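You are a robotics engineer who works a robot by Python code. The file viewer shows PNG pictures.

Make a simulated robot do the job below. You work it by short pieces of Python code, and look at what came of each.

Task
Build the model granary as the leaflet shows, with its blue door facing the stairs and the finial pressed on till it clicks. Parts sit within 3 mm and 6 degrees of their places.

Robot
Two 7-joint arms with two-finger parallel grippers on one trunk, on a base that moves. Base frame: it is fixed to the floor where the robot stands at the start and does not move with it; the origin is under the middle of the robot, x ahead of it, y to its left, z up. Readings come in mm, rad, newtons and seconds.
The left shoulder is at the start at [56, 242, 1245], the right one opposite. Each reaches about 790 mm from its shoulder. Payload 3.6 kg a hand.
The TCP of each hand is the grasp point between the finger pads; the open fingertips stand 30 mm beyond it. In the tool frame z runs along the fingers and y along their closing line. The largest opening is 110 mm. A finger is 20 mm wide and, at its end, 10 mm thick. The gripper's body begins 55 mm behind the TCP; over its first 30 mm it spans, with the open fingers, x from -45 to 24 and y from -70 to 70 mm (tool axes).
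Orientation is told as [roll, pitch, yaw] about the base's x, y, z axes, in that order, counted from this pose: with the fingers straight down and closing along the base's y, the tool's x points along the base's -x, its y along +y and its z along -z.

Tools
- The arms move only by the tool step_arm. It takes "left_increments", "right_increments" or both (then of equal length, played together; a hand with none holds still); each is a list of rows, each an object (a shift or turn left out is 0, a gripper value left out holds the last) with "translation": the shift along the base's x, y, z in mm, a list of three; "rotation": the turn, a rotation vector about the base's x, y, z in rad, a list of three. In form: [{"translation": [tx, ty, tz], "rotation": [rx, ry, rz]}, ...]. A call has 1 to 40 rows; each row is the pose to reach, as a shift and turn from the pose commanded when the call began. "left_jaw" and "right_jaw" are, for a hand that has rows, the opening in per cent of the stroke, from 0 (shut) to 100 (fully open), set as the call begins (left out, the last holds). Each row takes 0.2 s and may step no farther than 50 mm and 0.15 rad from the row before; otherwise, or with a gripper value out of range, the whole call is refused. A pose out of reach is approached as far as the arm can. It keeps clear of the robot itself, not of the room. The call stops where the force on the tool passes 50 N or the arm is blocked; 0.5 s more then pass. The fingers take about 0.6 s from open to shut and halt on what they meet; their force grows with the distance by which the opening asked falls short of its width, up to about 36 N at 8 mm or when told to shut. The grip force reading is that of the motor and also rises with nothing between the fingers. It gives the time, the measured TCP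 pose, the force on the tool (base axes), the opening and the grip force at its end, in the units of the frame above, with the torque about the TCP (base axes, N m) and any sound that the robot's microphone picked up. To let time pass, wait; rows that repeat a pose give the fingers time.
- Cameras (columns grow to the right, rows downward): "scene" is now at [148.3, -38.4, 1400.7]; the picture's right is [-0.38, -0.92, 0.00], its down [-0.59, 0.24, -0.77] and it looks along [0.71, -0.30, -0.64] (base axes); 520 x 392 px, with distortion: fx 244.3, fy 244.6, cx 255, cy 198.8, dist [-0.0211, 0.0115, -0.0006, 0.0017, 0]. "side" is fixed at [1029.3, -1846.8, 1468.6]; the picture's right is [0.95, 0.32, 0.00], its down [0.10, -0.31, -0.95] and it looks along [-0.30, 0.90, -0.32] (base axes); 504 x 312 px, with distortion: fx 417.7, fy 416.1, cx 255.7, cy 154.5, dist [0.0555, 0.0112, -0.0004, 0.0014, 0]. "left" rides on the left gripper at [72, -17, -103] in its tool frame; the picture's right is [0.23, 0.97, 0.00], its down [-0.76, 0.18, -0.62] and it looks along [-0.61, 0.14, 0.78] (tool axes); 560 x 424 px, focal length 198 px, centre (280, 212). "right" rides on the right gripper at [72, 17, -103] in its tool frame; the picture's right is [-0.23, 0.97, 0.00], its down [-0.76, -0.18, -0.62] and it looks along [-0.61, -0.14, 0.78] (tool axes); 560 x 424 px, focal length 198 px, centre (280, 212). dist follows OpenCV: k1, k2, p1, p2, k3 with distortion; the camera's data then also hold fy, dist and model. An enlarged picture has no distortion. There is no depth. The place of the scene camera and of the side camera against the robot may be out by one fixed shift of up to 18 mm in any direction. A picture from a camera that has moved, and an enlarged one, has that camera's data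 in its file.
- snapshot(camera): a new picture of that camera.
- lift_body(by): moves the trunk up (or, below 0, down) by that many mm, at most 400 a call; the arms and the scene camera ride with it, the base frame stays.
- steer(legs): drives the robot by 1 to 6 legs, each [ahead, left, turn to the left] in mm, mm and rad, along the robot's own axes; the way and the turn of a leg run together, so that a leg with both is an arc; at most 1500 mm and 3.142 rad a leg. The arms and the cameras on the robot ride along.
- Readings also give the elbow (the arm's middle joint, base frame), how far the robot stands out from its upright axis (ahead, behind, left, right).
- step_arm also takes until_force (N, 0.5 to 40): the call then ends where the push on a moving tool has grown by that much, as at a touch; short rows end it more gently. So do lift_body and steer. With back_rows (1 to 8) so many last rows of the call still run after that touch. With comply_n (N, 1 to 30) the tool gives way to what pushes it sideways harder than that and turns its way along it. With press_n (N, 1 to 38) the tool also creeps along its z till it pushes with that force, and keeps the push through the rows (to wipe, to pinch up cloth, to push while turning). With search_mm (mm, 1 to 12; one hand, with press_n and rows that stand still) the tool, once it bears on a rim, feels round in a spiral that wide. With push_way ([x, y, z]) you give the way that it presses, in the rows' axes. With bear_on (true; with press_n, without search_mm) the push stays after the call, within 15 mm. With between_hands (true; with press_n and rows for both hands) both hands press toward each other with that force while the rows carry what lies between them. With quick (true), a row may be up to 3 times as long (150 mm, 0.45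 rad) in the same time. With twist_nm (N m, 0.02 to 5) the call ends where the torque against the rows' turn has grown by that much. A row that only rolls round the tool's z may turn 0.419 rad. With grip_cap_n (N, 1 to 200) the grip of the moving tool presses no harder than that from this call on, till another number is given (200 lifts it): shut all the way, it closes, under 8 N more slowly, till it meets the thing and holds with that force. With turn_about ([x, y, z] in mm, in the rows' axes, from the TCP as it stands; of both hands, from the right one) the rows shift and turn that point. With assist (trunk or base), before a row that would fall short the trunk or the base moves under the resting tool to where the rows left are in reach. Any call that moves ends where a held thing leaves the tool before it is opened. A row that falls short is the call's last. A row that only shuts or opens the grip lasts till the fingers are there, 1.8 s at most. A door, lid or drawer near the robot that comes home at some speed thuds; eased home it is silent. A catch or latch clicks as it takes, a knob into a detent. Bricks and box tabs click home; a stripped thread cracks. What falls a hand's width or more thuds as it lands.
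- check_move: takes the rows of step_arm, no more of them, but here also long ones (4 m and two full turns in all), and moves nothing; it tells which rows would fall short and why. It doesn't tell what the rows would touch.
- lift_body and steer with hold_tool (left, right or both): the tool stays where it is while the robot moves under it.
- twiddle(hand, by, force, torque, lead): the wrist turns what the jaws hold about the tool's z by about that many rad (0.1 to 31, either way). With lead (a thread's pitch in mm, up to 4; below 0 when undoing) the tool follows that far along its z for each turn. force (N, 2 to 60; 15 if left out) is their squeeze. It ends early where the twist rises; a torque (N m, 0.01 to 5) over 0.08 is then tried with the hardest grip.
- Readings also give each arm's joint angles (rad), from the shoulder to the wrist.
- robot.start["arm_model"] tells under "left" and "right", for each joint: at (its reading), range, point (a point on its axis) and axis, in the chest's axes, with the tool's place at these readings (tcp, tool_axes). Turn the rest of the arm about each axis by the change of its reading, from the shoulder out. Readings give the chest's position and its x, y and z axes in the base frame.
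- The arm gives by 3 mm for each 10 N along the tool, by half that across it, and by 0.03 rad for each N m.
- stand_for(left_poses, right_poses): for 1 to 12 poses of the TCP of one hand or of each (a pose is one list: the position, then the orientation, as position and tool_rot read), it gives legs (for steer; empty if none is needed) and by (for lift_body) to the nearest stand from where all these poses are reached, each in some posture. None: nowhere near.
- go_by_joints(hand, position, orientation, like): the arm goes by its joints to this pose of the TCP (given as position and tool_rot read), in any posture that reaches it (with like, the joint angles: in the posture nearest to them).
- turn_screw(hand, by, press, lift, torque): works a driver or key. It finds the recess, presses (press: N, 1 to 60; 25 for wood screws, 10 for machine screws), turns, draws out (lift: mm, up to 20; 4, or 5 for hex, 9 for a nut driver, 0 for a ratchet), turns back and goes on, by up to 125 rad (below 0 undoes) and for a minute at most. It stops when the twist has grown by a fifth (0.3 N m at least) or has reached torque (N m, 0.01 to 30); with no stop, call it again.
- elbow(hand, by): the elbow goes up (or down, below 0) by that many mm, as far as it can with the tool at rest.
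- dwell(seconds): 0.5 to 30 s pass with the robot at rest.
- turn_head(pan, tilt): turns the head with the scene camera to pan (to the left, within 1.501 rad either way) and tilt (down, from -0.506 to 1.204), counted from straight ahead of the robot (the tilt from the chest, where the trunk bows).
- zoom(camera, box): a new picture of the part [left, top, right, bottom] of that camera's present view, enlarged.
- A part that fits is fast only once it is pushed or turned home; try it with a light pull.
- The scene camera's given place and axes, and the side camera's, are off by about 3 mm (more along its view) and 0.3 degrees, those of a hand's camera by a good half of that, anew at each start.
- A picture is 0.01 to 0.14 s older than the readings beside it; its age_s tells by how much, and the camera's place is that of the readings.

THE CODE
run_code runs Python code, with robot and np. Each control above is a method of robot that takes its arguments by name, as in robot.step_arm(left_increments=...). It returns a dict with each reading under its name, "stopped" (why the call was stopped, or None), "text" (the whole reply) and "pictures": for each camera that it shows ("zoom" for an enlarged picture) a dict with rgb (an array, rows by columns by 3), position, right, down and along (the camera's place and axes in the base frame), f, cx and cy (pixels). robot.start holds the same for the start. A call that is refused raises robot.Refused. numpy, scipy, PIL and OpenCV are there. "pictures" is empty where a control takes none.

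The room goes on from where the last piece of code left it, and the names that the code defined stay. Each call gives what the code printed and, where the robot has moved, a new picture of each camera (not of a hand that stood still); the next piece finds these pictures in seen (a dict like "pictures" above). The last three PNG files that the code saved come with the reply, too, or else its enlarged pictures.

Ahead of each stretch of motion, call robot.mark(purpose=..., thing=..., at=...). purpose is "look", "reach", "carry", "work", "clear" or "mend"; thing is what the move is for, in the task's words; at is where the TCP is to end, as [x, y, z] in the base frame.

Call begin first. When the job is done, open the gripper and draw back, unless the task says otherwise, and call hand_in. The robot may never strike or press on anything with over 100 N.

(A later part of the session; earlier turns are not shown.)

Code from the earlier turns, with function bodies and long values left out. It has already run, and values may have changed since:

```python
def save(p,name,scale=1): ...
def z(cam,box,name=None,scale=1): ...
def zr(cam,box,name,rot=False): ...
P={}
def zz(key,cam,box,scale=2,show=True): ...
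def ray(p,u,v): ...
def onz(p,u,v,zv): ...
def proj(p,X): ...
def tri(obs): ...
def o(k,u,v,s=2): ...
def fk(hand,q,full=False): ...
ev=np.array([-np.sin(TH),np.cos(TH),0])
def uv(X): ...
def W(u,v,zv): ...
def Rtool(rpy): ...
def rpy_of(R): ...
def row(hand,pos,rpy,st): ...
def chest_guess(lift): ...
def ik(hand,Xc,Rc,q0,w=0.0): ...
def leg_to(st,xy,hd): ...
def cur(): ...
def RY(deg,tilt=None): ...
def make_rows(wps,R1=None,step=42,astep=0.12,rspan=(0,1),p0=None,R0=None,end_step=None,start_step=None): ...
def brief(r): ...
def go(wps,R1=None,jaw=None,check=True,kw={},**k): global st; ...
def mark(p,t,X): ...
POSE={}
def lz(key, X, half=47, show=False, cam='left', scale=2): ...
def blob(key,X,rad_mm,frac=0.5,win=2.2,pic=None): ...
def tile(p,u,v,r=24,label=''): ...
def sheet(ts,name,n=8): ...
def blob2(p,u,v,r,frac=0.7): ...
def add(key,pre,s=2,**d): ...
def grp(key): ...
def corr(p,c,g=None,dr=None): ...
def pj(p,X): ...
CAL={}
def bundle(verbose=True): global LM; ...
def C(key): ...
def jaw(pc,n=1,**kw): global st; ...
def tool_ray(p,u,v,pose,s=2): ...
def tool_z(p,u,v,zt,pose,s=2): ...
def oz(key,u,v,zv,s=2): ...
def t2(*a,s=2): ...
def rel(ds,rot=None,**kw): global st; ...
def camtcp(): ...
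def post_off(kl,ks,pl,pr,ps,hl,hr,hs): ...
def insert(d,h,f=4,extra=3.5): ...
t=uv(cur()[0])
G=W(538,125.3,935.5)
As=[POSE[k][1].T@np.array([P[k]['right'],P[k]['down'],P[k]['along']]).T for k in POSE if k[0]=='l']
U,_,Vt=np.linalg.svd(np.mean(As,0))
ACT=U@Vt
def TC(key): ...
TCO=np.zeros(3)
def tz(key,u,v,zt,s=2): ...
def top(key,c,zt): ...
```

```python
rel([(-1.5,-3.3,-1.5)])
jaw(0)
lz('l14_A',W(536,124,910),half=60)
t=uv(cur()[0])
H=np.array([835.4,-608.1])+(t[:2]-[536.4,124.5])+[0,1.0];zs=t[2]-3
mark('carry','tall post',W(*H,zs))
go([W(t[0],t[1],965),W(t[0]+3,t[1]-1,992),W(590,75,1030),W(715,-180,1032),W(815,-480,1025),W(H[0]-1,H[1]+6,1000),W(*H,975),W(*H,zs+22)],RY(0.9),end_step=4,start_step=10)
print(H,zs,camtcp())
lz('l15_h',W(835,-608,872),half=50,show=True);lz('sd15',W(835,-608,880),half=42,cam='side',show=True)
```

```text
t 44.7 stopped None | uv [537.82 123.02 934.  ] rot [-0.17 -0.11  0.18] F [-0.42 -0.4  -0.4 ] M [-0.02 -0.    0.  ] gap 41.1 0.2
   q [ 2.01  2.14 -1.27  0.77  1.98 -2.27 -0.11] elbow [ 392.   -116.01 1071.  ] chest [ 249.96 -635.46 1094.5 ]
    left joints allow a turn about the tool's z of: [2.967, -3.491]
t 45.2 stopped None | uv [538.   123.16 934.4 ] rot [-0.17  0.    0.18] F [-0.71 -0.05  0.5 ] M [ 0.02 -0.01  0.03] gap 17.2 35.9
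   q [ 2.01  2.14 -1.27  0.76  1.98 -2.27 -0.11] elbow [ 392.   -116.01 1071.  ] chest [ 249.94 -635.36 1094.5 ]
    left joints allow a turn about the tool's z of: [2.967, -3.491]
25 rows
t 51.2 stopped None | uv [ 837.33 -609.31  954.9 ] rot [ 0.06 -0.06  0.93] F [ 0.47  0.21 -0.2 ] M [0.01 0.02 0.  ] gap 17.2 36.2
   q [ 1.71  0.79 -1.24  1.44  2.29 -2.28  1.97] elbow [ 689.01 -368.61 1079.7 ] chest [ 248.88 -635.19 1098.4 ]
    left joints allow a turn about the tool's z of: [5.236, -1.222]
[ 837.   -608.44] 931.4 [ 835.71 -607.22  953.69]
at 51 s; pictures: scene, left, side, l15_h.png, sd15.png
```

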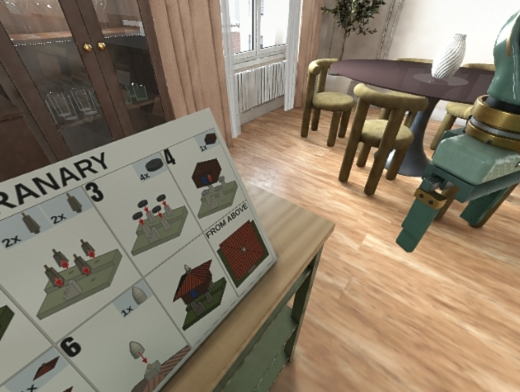

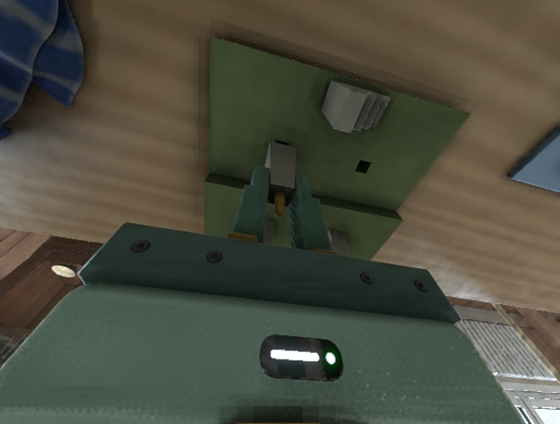

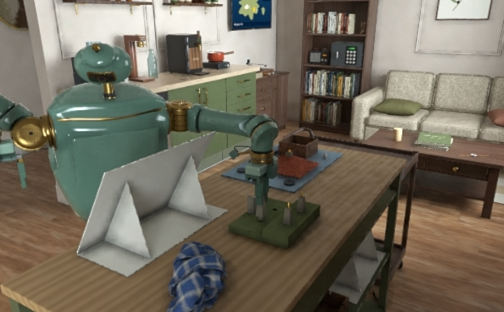

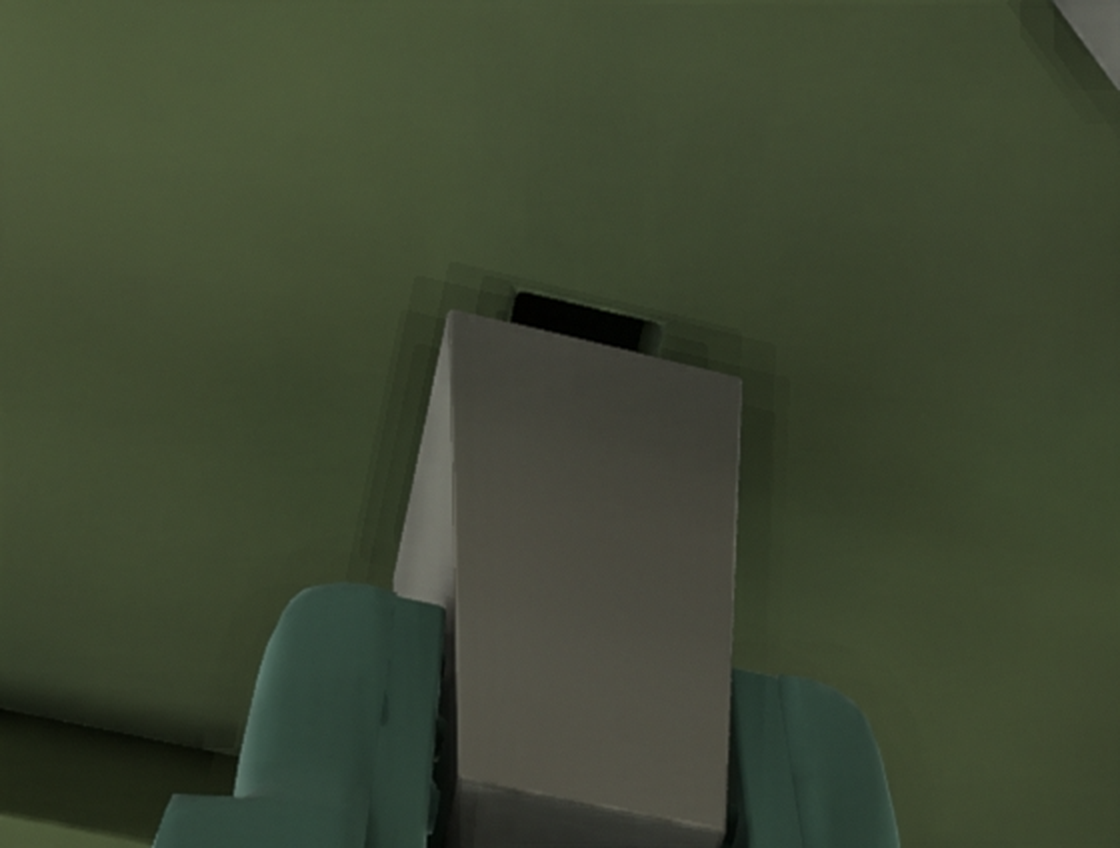

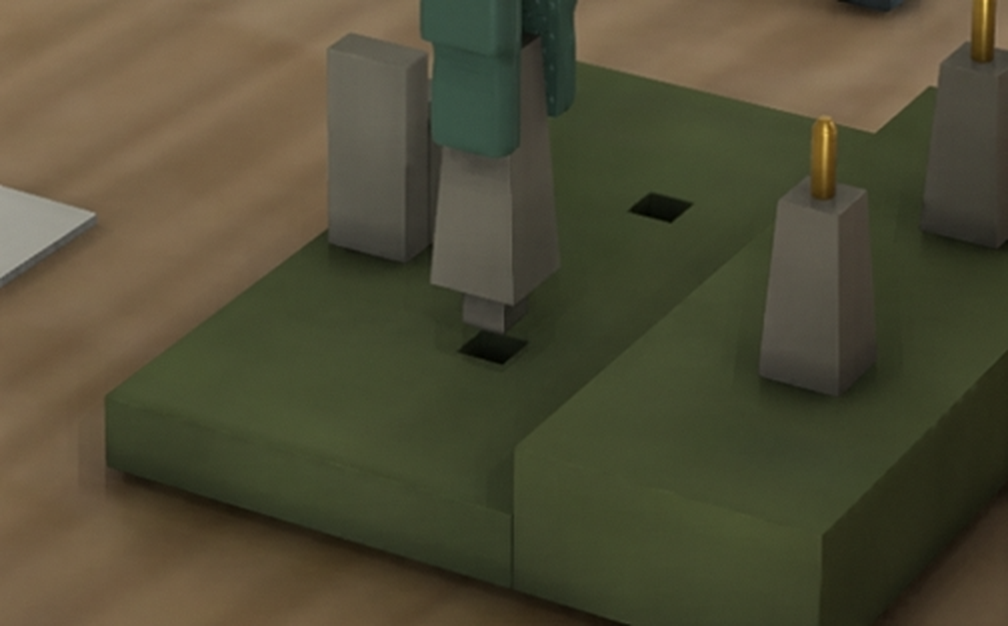

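```python
d=post_off('l15_h','sd15',(449,310),(742,378),(430,285),(514,290),(663,324),(458,351))
if np.hypot(*d[:2])<3:
    insert(d,d[2]);lz('sd16',W(835,-608,880),half=42,cam='side',show=True)
```

```text
post [ 824.2  -619.56  881.09] [0.13, 0.13] hole [ 828.36 -613.46  861.02] [0.24, 0.24] widths 24.17 13.52 yaws [1.07 1.4 ] offset [ 1.42 -0.54 20.07]
t 53.5 stopped stopped in row 8 (left hand): the force on the tool changed by as much as was asked; the commanded pose now lies on the row's line, as far along as the tool got | uv [ 836.33 -609.43  934.6 ] rot [0.06 0.   0.93] F [-1.37 -0.3   0.1 ] M [-0.01 -0.   -0.02] gap 17.2 36.7
   q [ 1.66  0.8  -1.23  1.46  2.24 -2.24  1.94] elbow [ 685.01 -363.96 1067.  ] chest [ 248.68 -635.23 1098.4 ]
    left joints allow a turn about the tool's z of: [5.236, -1.222] | stopped in row 8 (left hand): the force on the tool changed by as much as was asked; the commanded pose now lies on the row's line, as far along as the tool got
at 53 s; pictures: scene, left, side, sd16.png
```

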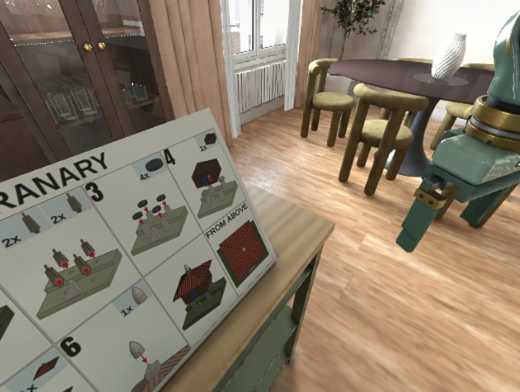

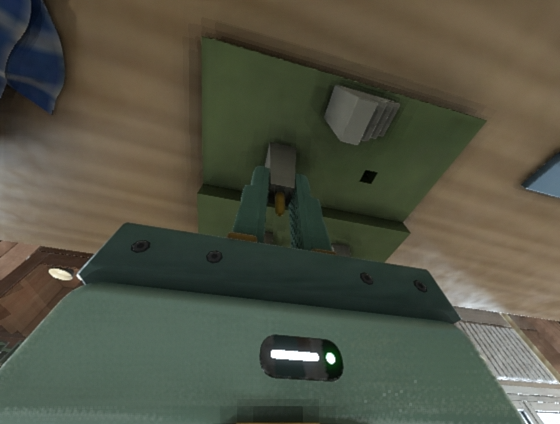

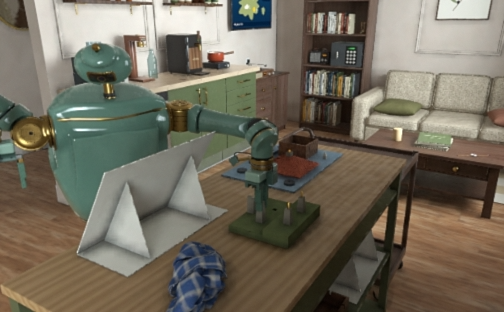

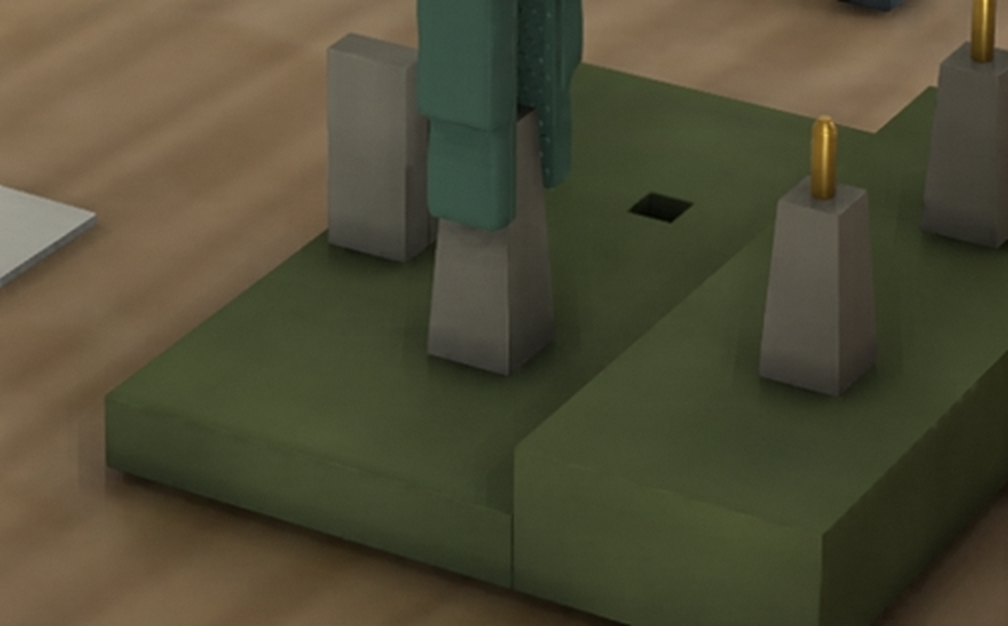

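```python
t=uv(cur()[0])
mark('clear','tall post',W(t[0],t[1],985))
jaw(38)
G=W(536.3,-55.8,934)
mark('reach','last tall post',G)
go([W(t[0],t[1],965),W(t[0]-1,t[1]+4,990),W(800,-490,1010),W(690,-250,1015),W(565,-85,1015),W(538,-57,990),W(536.3,-55.8,962)],RY(0.3),end_step=5,start_step=12)
lz('l17_D',W(536,-55,915),half=55,show=True)
```

```text
t 54.0 stopped None | uv [ 834.38 -607.1   934.1 ] rot [0.06 0.   0.93] F [ 0.11  0.43 -0.5 ] M [ 0.01  0.03 -0.02] gap 41.1 0.1
   q [ 1.66  0.8  -1.23  1.46  2.24 -2.23  1.94] elbow [ 685.01 -363.96 1067.  ] chest [ 248.8  -635.31 1098.4 ]
    left joints allow a turn about the tool's z of: [5.236, -1.222]
20 rows
t 58.4 stopped None | uv [538.4  -57.02 961.9 ] rot [ 0.   -0.06  0.58] F [ 0.04 -0.2  -0.6 ] M [ 0.03 -0.    0.01] gap 41.1 0.0
   q [ 1.93  2.52 -1.36  1.84  2.44 -2.38  0.71] elbow [ 271.62 -136.65 1068.4 ] chest [ 248.4  -634.89 1098.7 ]
    left joints allow a turn about the tool's z of: [4.014, -2.443]
at 58 s; pictures: scene, left, side, l17_D.png
```

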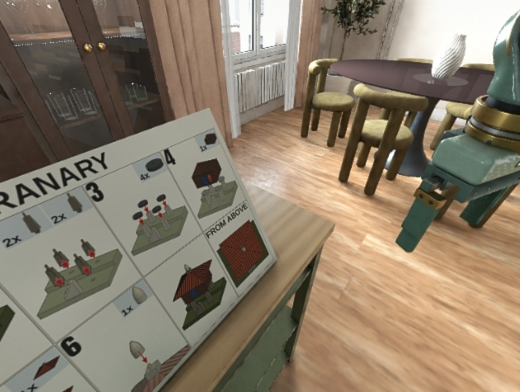

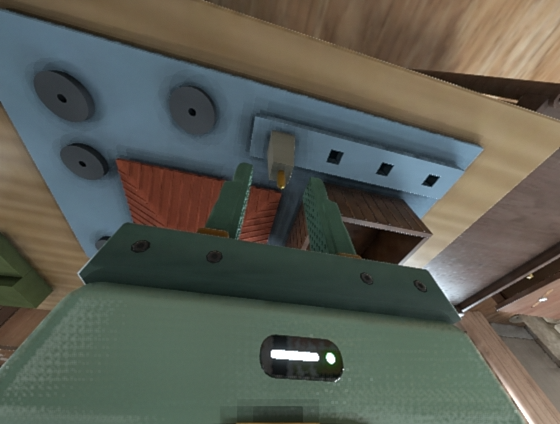

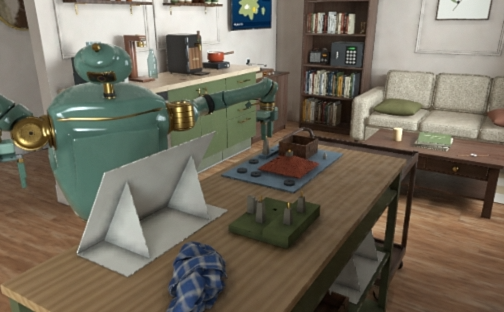

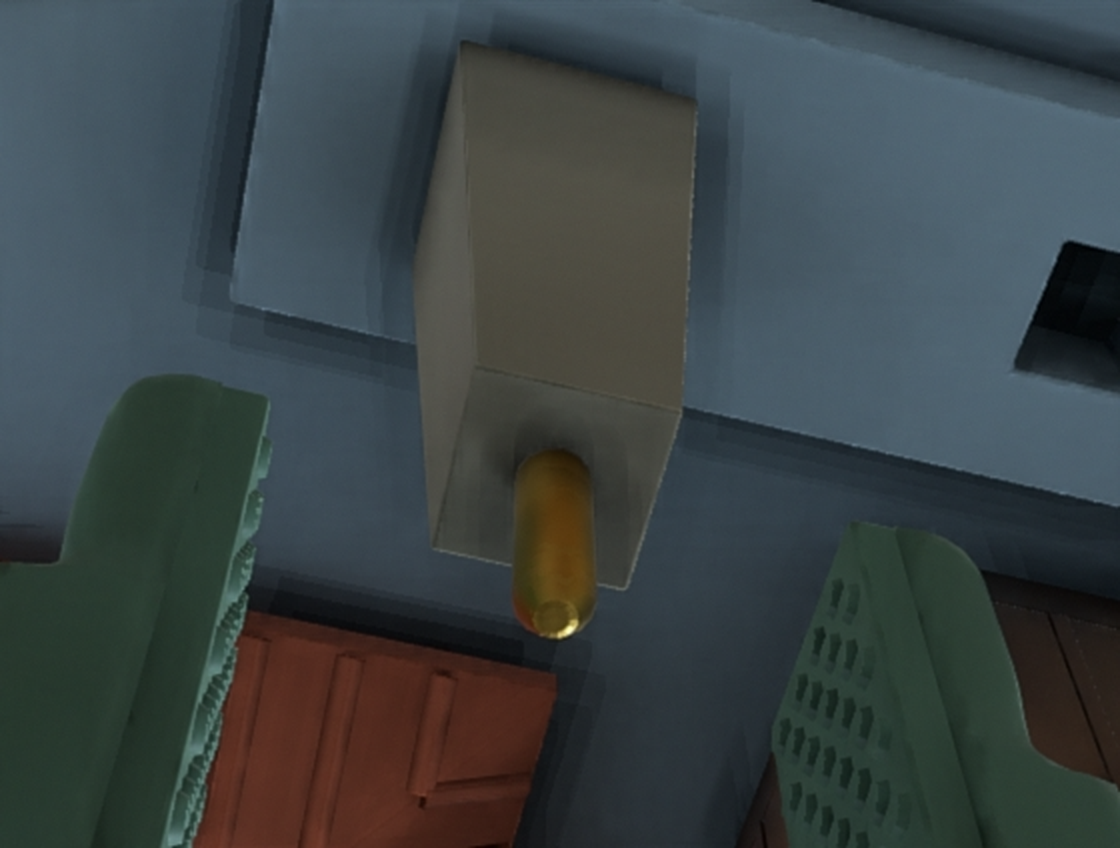

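```python
X=np.mean([tz('l17_D',*a,34) for a in [(477,366),(681,409),(627,590),(432,549)]],0);print(X)
du,dv=-(X[0]+1.0),X[1]-0.1
rel([(du*.6,dv*.6,-9),(du,dv,-19),(du,dv,-25),(du,dv,-28)])
jaw(0)
t=uv(cur()[0])
H=np.array([833.8,-518.1])+(t[:2]-[536.0,-55.2])+[-1,1.0];zs=t[2]-2
mark('carry','last tall post',W(*H,zs))
go([W(t[0],t[1],965),W(t[0]+3,t[1]-2,992),W(580,-110,1028),W(700,-280,1030),W(805,-460,1020),W(H[0]-2,H[1]+5,998),W(*H,975),W(*H,zs+22)],RY(0.9),end_step=4,start_step=10)
print(H,zs,camtcp())
lz('l18_h',W(834,-518,872),half=50,show=True);lz('sd18',W(834,-518,880),half=42,cam='side',show=True)
```

```text
[ 3.23  0.15 34.  ]
t 59.4 stopped None | uv [532.63 -57.79 935.9 ] rot [ 0.11 -0.06  0.58] F [ 0.55  0.74 -0.2 ] M [ 0.01  0.02 -0.02] gap 41.1 0.1
   q [ 2.03  2.55 -1.44  1.87  2.36 -2.38  0.69] elbow [ 271.58 -144.34 1046.1 ] chest [ 248.47 -634.26 1098.8 ]
    left joints allow a turn about the tool's z of: [4.014, -2.269]
t 60.0 stopped None | uv [533.82 -57.12 934.5 ] rot [ 0.   -0.06  0.58] F [ 0.06 -0.29  0.8 ] M [-0.06  0.02 -0.02] gap 17.2 36.1
   q [ 2.04  2.55 -1.44  1.86  2.36 -2.38  0.69] elbow [ 271.58 -144.34 1046.1 ] chest [ 248.27 -634.3  1098.9 ]
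    left joints allow a turn about the tool's z of: [4.014, -2.269]
19 rows
t 64.2 stopped None | uv [ 830.51 -518.02  956.2 ] rot [ 0.11 -0.06  0.58] F [ 0.1   0.02 -0.1 ] M [0.01 0.01 0.01] gap 17.2 36.3
   q [ 1.63  1.04 -1.14  1.61  2.36 -2.34  1.92] elbow [ 663.83 -297.06 1072.7 ] chest [ 249.69 -634.7  1096.2 ]
    left joints allow a turn about the tool's z of: [5.236, -1.222]
[ 830.62 -519.02] 932.5 [ 828.73 -517.86  954.31]
at 64 s; pictures: scene, left, side, l18_h.png, sd18.png
```

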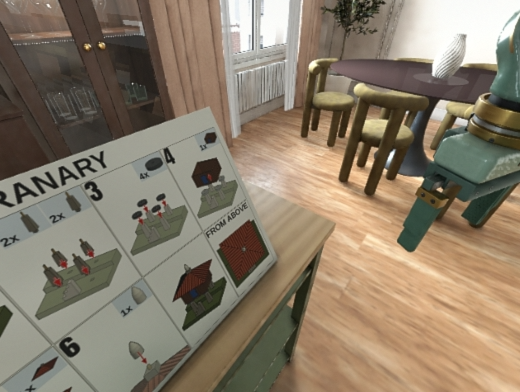

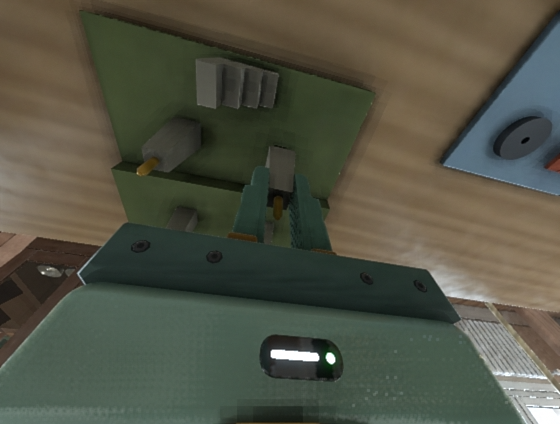

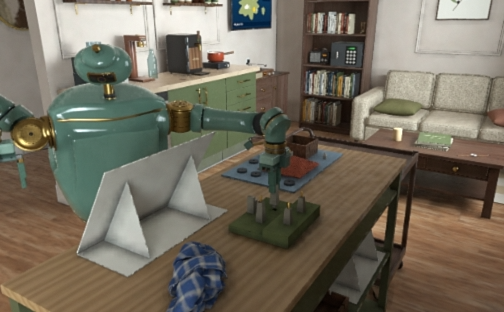

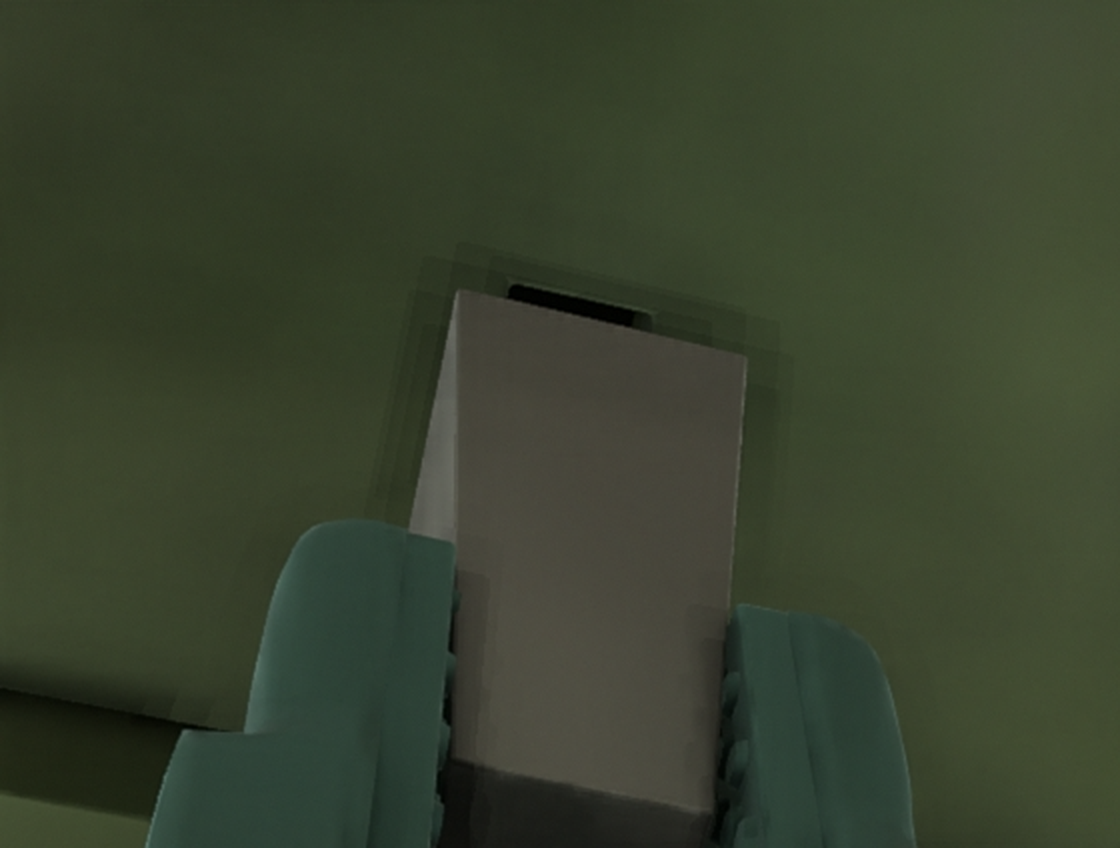

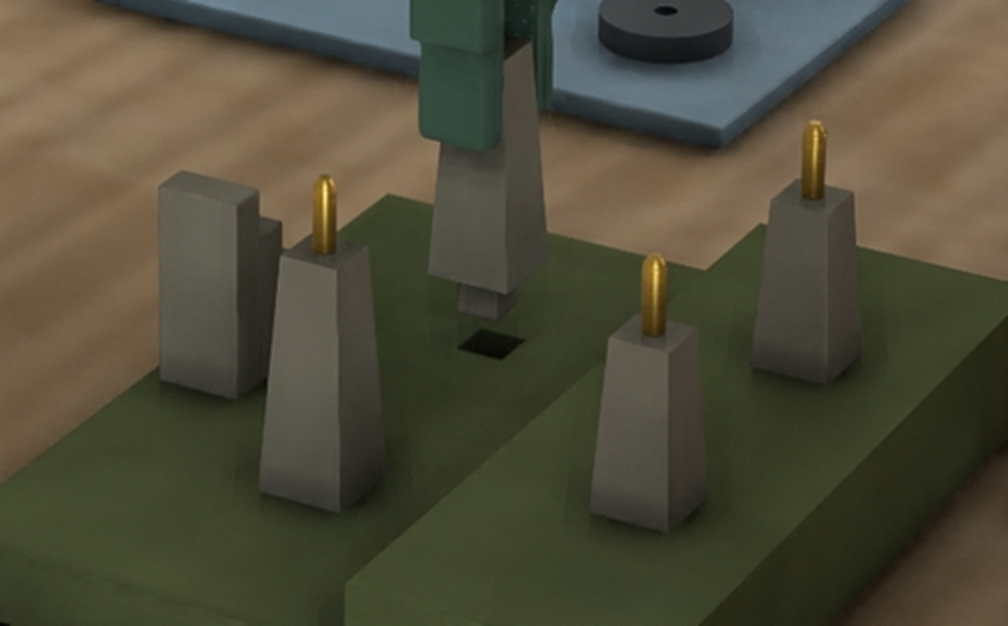

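```python
d=post_off('l18_h','sd18',(457,289),(747,357),(428,274),(508,282),(653,314),(457,349))
if np.hypot(*d[:2])<3:
    insert(d,d[2]);lz('sd19',W(834,-518,880),half=42,cam='side',show=True)
```

```text
post [ 820.3  -529.23  883.56] [0.46, 0.46] hole [ 826.71 -524.15  861.22] [0.38, 0.38] widths 23.99 13.37 yaws [0.19 1.02] offset [-1.09  0.18 22.34]
t 66.5 stopped stopped in row 9 (left hand): the force on the tool changed by as much as was asked; the commanded pose now lies on the row's line, as far along as the tool got | uv [ 829.91 -519.49  934.5 ] rot [-0.06 -0.4   0.53] F [ 0.53 -1.01 -0.1 ] M [-0.01 -0.05 -0.01] gap 17.2 35.9
   q [ 1.57  1.05 -1.12  1.63  2.27 -2.27  1.87] elbow [ 662.71 -292.91 1060.2 ] chest [ 249.69 -634.7  1096.1 ]
    left joints allow a turn about the tool's z of: [5.236, -1.222] | stopped in row 9 (left hand): the force on the tool changed by as much as was asked; the commanded pose now lies on the row's line, as far along as the tool got
at 67 s; pictures: scene, left, side, sd19.png
```

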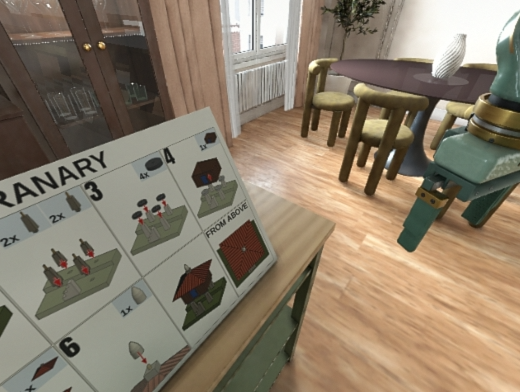

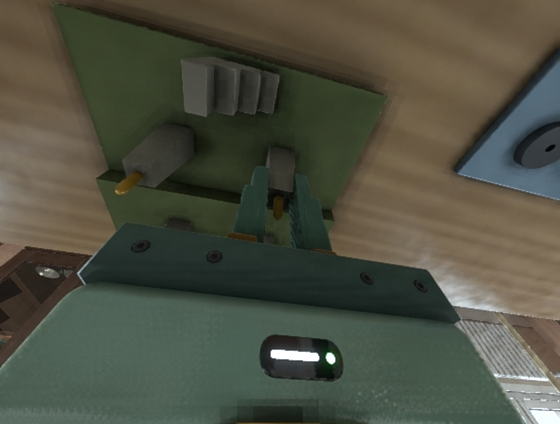

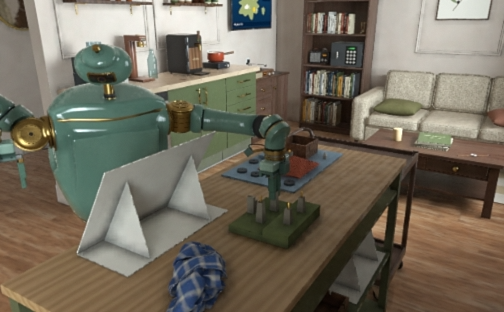

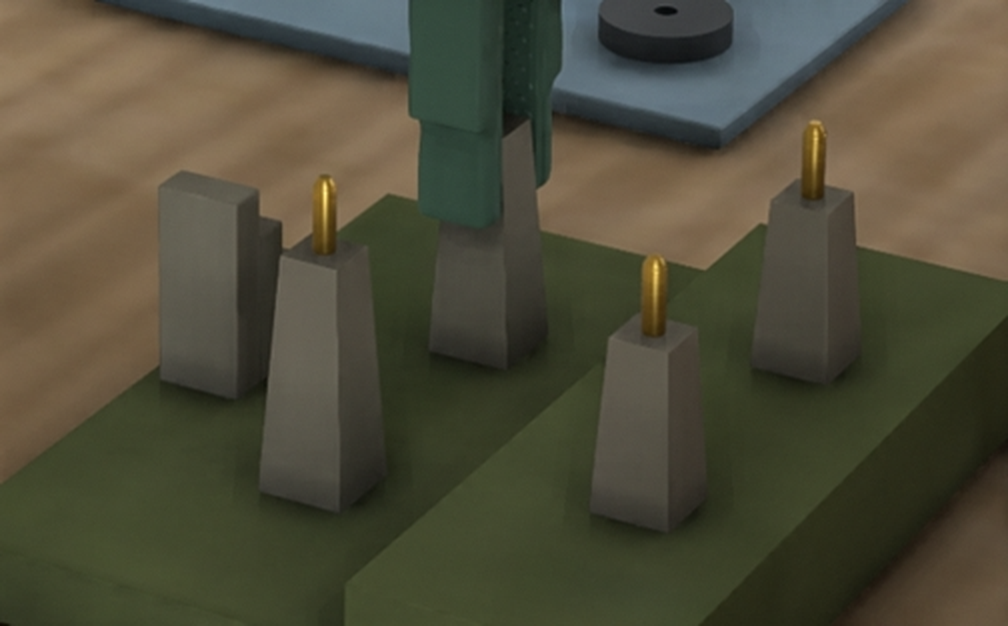

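```python
for k in ['l4_d3','l3_d4']: save(P[k],k+'.png',2)
lz('sd20_d',W(640,-250,860),half=42,cam='side',show=True)
```

```text
at 67 s; pictures: l4_d3.png, l3_d4.png, sd20_d.png
```

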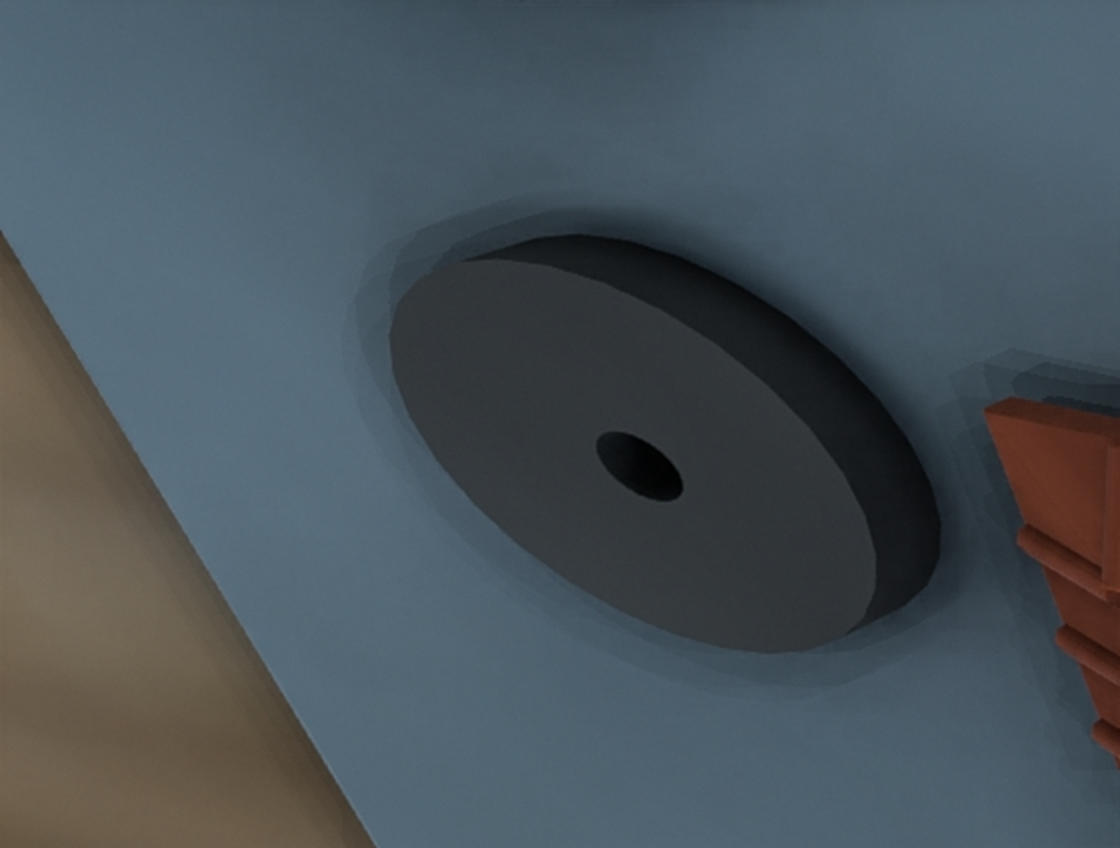

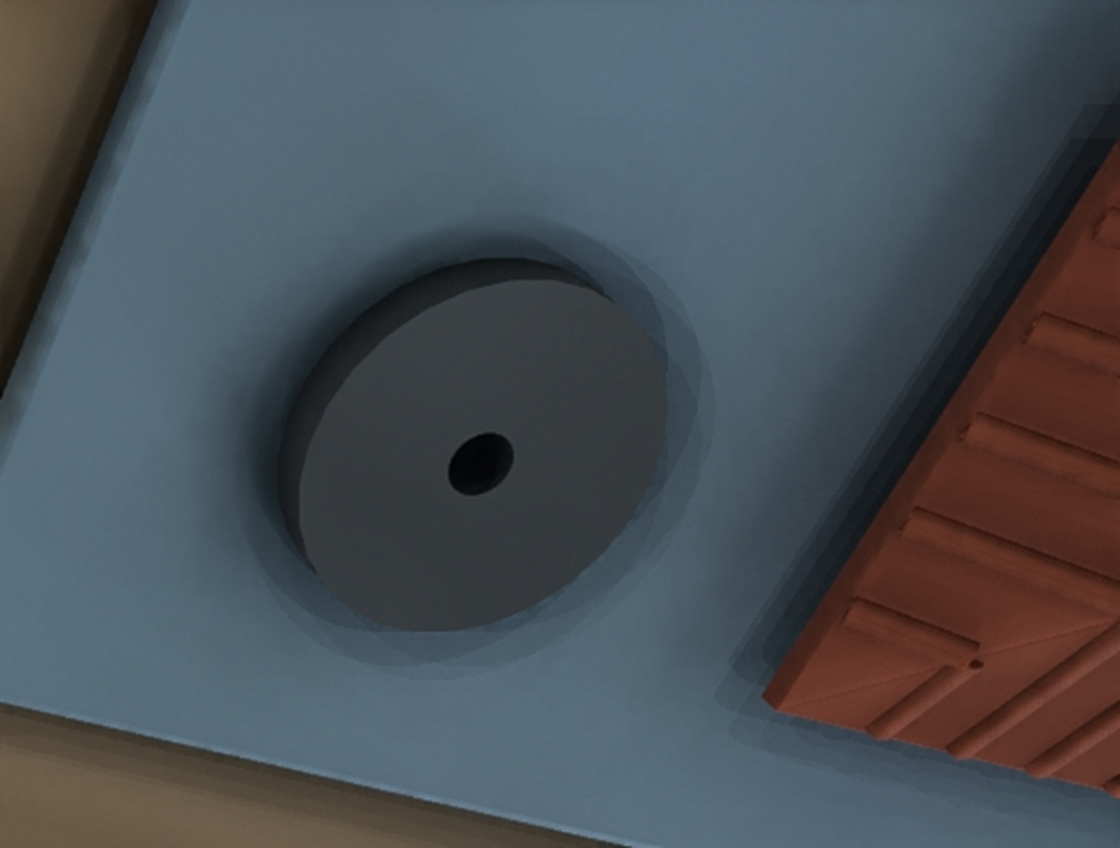

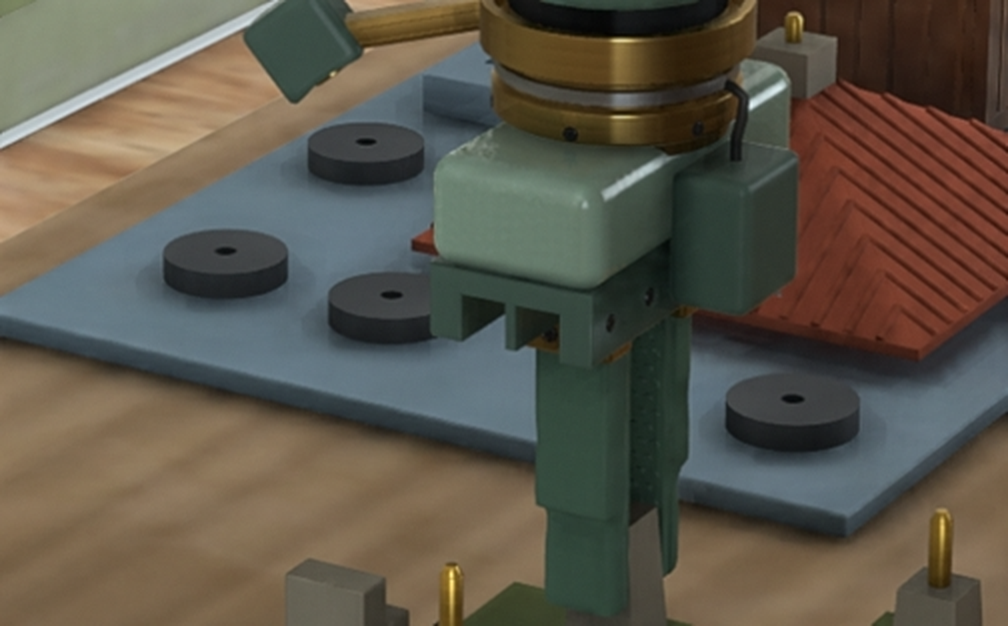

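```python
c=oz('l3_d4',480,463,857.3);print(c,[round(np.linalg.norm(oz('l3_d4',*a,857.3)-c),2) for a in [(667,400),(300,492),(430,632),(530,279)]],[round(np.linalg.norm(oz('l3_d4',*a,857.3)-c),2) for a in [(514,457),(447,470)]])
c3=oz('l4_d3',640,466,857.3)
for zb in (846,847,848,849,850): print(zb,[round(np.linalg.norm((oz('l4_d3',*a,zb)-c3)[:2]),2) for a in [(941,535),(580,234),(800,322)]],[round(np.linalg.norm((oz('l4_d3',*a,857.3)-c3)[:2]),2) for a in [(876,570),(389,345),(775,653)]])
print('roof fr',t2(('l3_d4',775,709),('sd20_d',920,349)),'nr',t2(('l4_d3',986,409),('sd20_d',412,237)))
t=uv(cur()[0])
for nm,(u,v),yw in [('d4',(765,-278),0),('d1',(528,-145),0),('d3',(612.7,-267.4),0),('d3',(612.7,-267.4),-45),('d3',(612.7,-267.4),45),('d2',(544.5,-262),0),('d2',(544.5,-262),45),('d2',(544.5,-262),-45),('d2',(544.5,-262),90),('d2',(544.5,-262),-90)]:
    rows=make_rows([W(t[0],t[1],985),W((t[0]+u)/2+20,(t[1]+v)/2+20,990),W(u,v,940),W(u,v,881)],RY(yw),rspan=(0.15,0.85));print(nm,yw,len(rows),robot.check_move(left_increments=rows)['text'][:200])
```

```text
[ 765.39 -278.06  857.3 ] [np.float64(21.0), np.float64(20.78), np.float64(21.09), np.float64(20.9)] [np.float64(3.88), np.float64(3.77)]
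846 [np.float64(19.45), np.float64(20.31), np.float64(18.82)] [np.float64(20.89), np.float64(20.9), np.float64(21.0)]
847 [np.float64(20.05), np.float64(20.51), np.float64(19.83)] [np.float64(20.89), np.float64(20.9), np.float64(21.0)]
848 [np.float64(20.68), np.float64(20.77), np.float64(20.85)] [np.float64(20.89), np.float64(20.9), np.float64(21.0)]
849 [np.float64(21.36), np.float64(21.09), np.float64(21.88)] [np.float64(20.89), np.float64(20.9), np.float64(21.0)]
850 [np.float64(22.06), np.float64(21.46), np.float64(22.91)] [np.float64(20.89), np.float64(20.9), np.float64(21.0)]
roof fr (array([ 784.48, -227.98,  860.85]), [0.24, 0.24]) nr (array([ 595.88, -226.43,  860.98]), [0.15, 0.15])
d4 0 11 every row is in reach
d1 0 17 left hand would fall short: row 15, 16, 17 (row 15: joint 2, 6 at its end (1 is at the shoulder); short by 23.0 mm and 0.0 rad; another posture of the arm reaches the last pose; with assist the robot 
d3 0 13 every row is in reach
d3 -45 13 every row is in reach
d3 45 13 every row is in reach
d2 0 15 left hand would fall short: row 13, 14, 15 (row 13: joint 4 at its end (1 is at the shoulder); short by 21.0 mm and 0.0 rad; the last pose is in reach with the trunk moved by 50.0 mm; with assist the 
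d2 45 15 left hand would fall short: row 13, 14, 15 (row 13: joint 4 at its end (1 is at the shoulder); short by 21.0 mm and 0.0 rad; the last pose is in reach with the trunk moved by 50.0 mm; with assist the 
d2 -45 15 left hand would fall short: row 13, 14, 15 (row 13: joint 4 at its end (1 is at the shoulder); short by 29.0 mm and 0.0 rad; the last pose is in reach with the trunk moved by 50.0 mm; with assist the 
d2 90 18 left hand would fall short: row 16, 17, 18 (row 16: joint 4 at its end (1 is at the shoulder); short by 20.0 mm and 0.017 rad; the last pose is in reach with the trunk moved by 50.0 mm; with assist th
d2 -90 18 left hand would fall short: row 16, 17, 18 (row 16: joint 4 at its end (1 is at the shoulder); short by 30.0 mm and 0.035 rad; the last pose is in reach with the trunk moved by 50.0 mm; with assist th
at 67 s; pictures: scene, side
```

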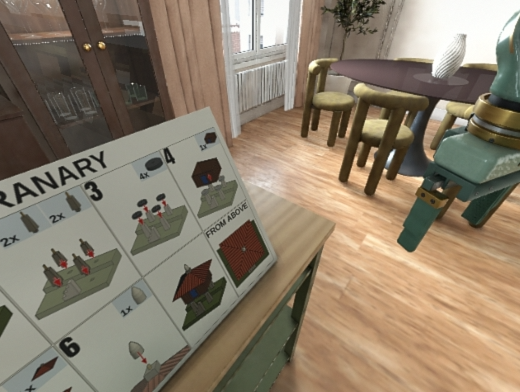

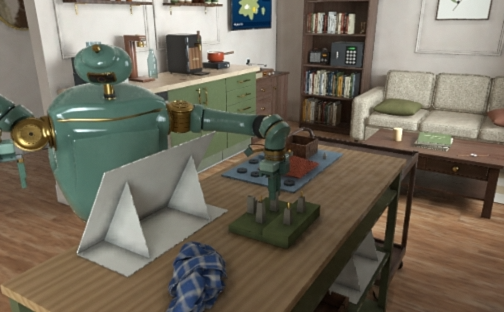

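```python
t=uv(cur()[0])
mark('clear','last tall post',W(t[0],t[1],985))
jaw(51)
G=W(764,-278.6,880.5)
mark('reach','disc',G)
go([W(t[0],t[1],965),W(t[0]-2,t[1]+5,988),W(808,-440,992),W(775,-315,955),W(764.5,-280,922),W(764,-278.6,905)],RY(0.5),end_step=5,start_step=12)
lz('l21_d',W(765,-278,857),half=55,show=True)
lz('sd21',W(880,-562,920),half=42,cam='side',show=True)
```

```text
t 67.2 stopped None | uv [ 829.89 -519.39  934.5 ] rot [-0.06  0.    0.53] F [-0.81  0.43 -0.6 ] M [0.   0.04 0.  ] gap 56.4 0.1
   q [ 1.57  1.04 -1.12  1.62  2.29 -2.28  1.87] elbow [ 662.83 -292.06 1061.  ] chest [ 249.67 -634.6  1096.2 ]
    left joints allow a turn about the tool's z of: [5.236, -1.222]
11 rows
t 69.8 stopped None | uv [ 763.72 -278.2   903.9 ] rot [-0.06  0.    0.53] F [ 0.39 -0.84  0.3 ] M [-0.02 -0.01 -0.01] gap 56.4 0.0
   q [ 1.51  1.77 -1.31  1.83  2.2  -1.84  1.17] elbow [ 507.29 -147.7  1108.8 ] chest [ 249.57 -634.63 1096.2 ]
    left joints allow a turn about the tool's z of: [4.189, -1.92]
at 70 s; pictures: scene, left, side, l21_d.png, sd21.png
```

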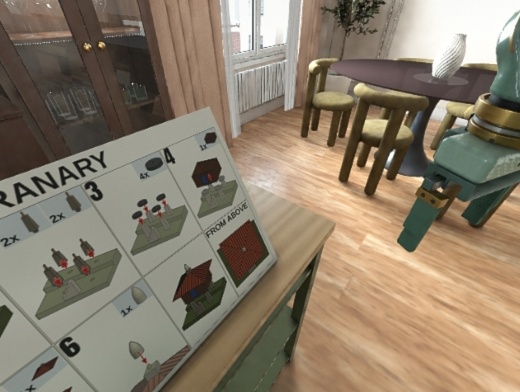

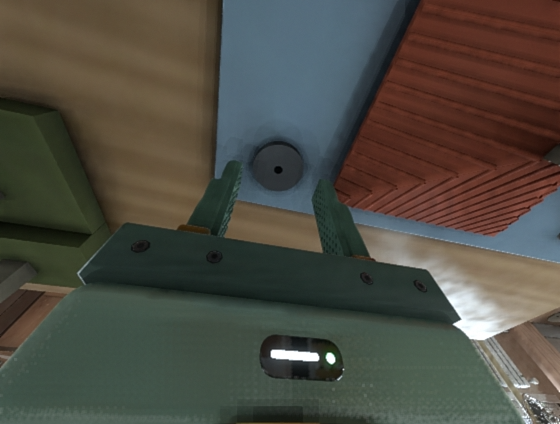

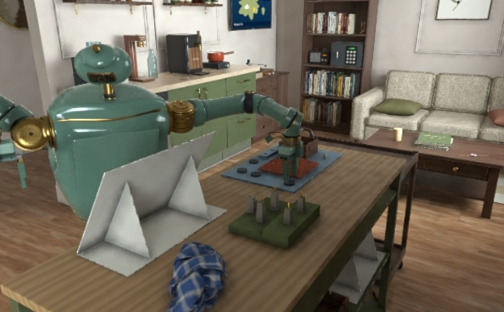

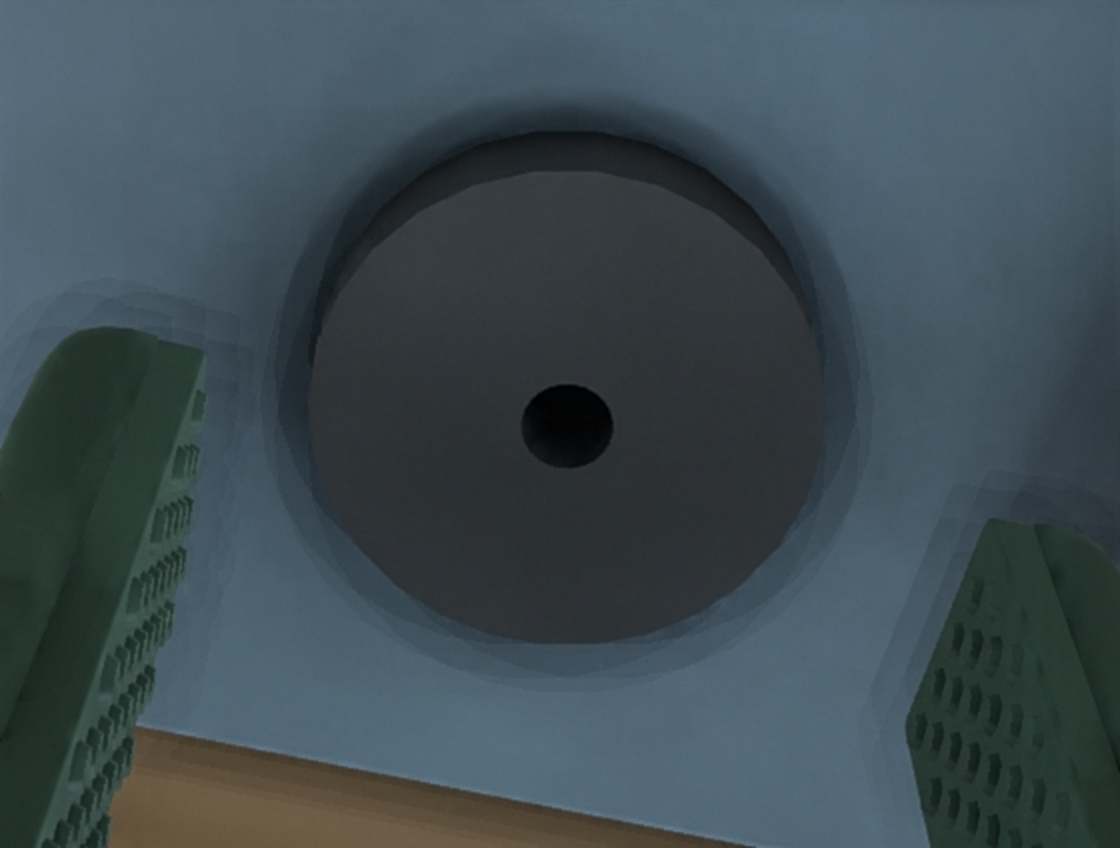

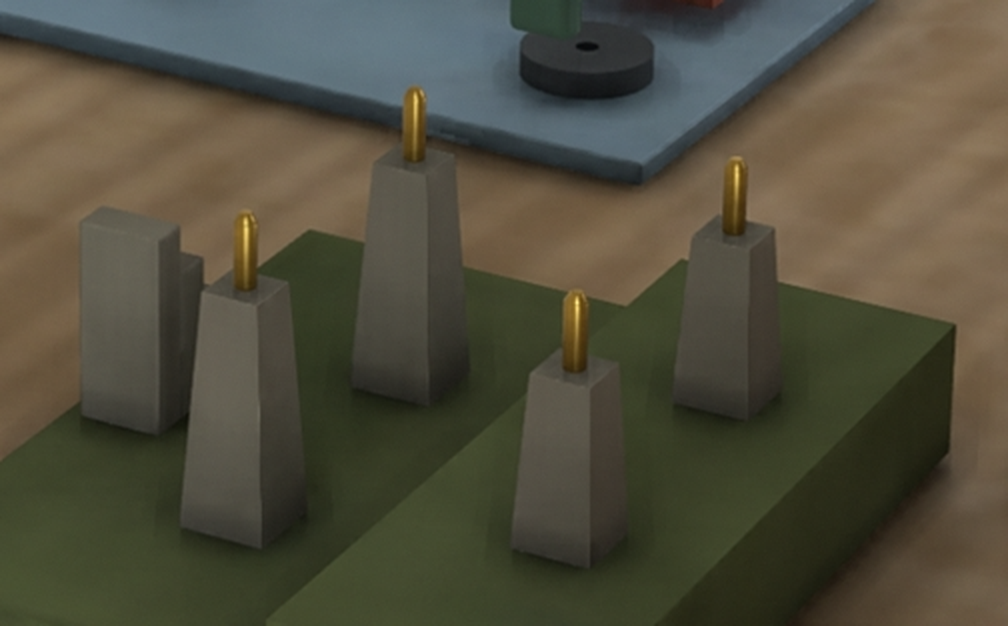

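```python
def onv(key,u,v,vv,s=2):
    o_,d=ray(C(key),(u+.5)/s-.5,(v+.5)/s-.5);return uv(o_+d*(vv-o_@ev)/(d@ev))
print('fingertip',onv('sd21',513,27,-316),onv('sd21',570,37,-316), 'disc',oz('sd21',587,46,857.3))
for zt in (45,46.6,48):
    c=tz('l21_d',567,426,zt);print(zt,c,[round(float(np.linalg.norm(tz('l21_d',*a,zt)-c)),2) for a in [(310,400),(824,400),(567,644),(570,171)]])
print(camtcp())
for nm,a,vv in [('NR',(246,212),-608.1),('NL',(415,88),-518.1),('FR',(574,292),-606.8),('FL',(736,158),-516.7)]: print(nm,onv('sd21',*a,vv))
```

```text
fingertip [ 758.3  -316.    875.92] [ 777.7  -316.    876.84] disc [ 764.56 -277.3   857.3 ]
45 [-0.11 -1.49 45.  ] [20.73, 20.76, 20.83, 20.78]
46.6 [-0.9  -1.32 46.6 ] [20.95, 20.98, 21.05, 21.0]
48 [-1.58 -1.18 48.  ] [21.14, 21.17, 21.25, 21.19]
[ 764.13 -276.17  903.28]
NR [ 835.11 -608.1   946.06]
NL [ 833.17 -518.1   945.9 ]
FR [ 924.42 -606.8   946.12]
FL [ 924.22 -516.7   946.63]
at 70 s; pictures: none, as the robot has not moved
```

```python
def descend(du,dv,dz):
    return rel([(du*.6,dv*.6,-dz*.3),(du,dv,-dz*.65),(du,dv,-dz*.89),(du,dv,-dz)])
descend(-1.3,-1.4,23.8)
jaw(0)
lz('l22_d',W(765,-278,857),half=55,show=True);lz('sd22',W(765,-278,870),half=42,cam='side',show=True)
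```

```text
t 71.1 stopped None | uv [ 763.22 -280.56  881.7 ] rot [-0.06  0.    0.53] F [ 0.73 -0.04  0.2 ] M [-0.02 -0.02 -0.01] gap 56.4 0.1
   q [ 1.49  1.76 -1.36  1.84  2.13 -1.74  1.13] elbow [ 507.09 -142.63 1106.9 ] chest [ 249.57 -634.63 1096.2 ]
    left joints allow a turn about the tool's z of: [4.189, -1.92]
t 72.3 stopped None | uv [ 763.84 -280.63  881.4 ] rot [0.   0.11 0.47] F [-1.06  0.17  0.  ] M [-0.    0.01  0.01] gap 39.2 36.2
   q [ 1.48  1.76 -1.36  1.84  2.13 -1.74  1.13] elbow [ 508.91 -145.3  1107.7 ] chest [ 249.67 -634.6  1096.2 ]
    left joints allow a turn about the tool's z of: [4.189, -1.92]
at 72 s; pictures: scene, left, side, l22_d.png, sd22.png
```

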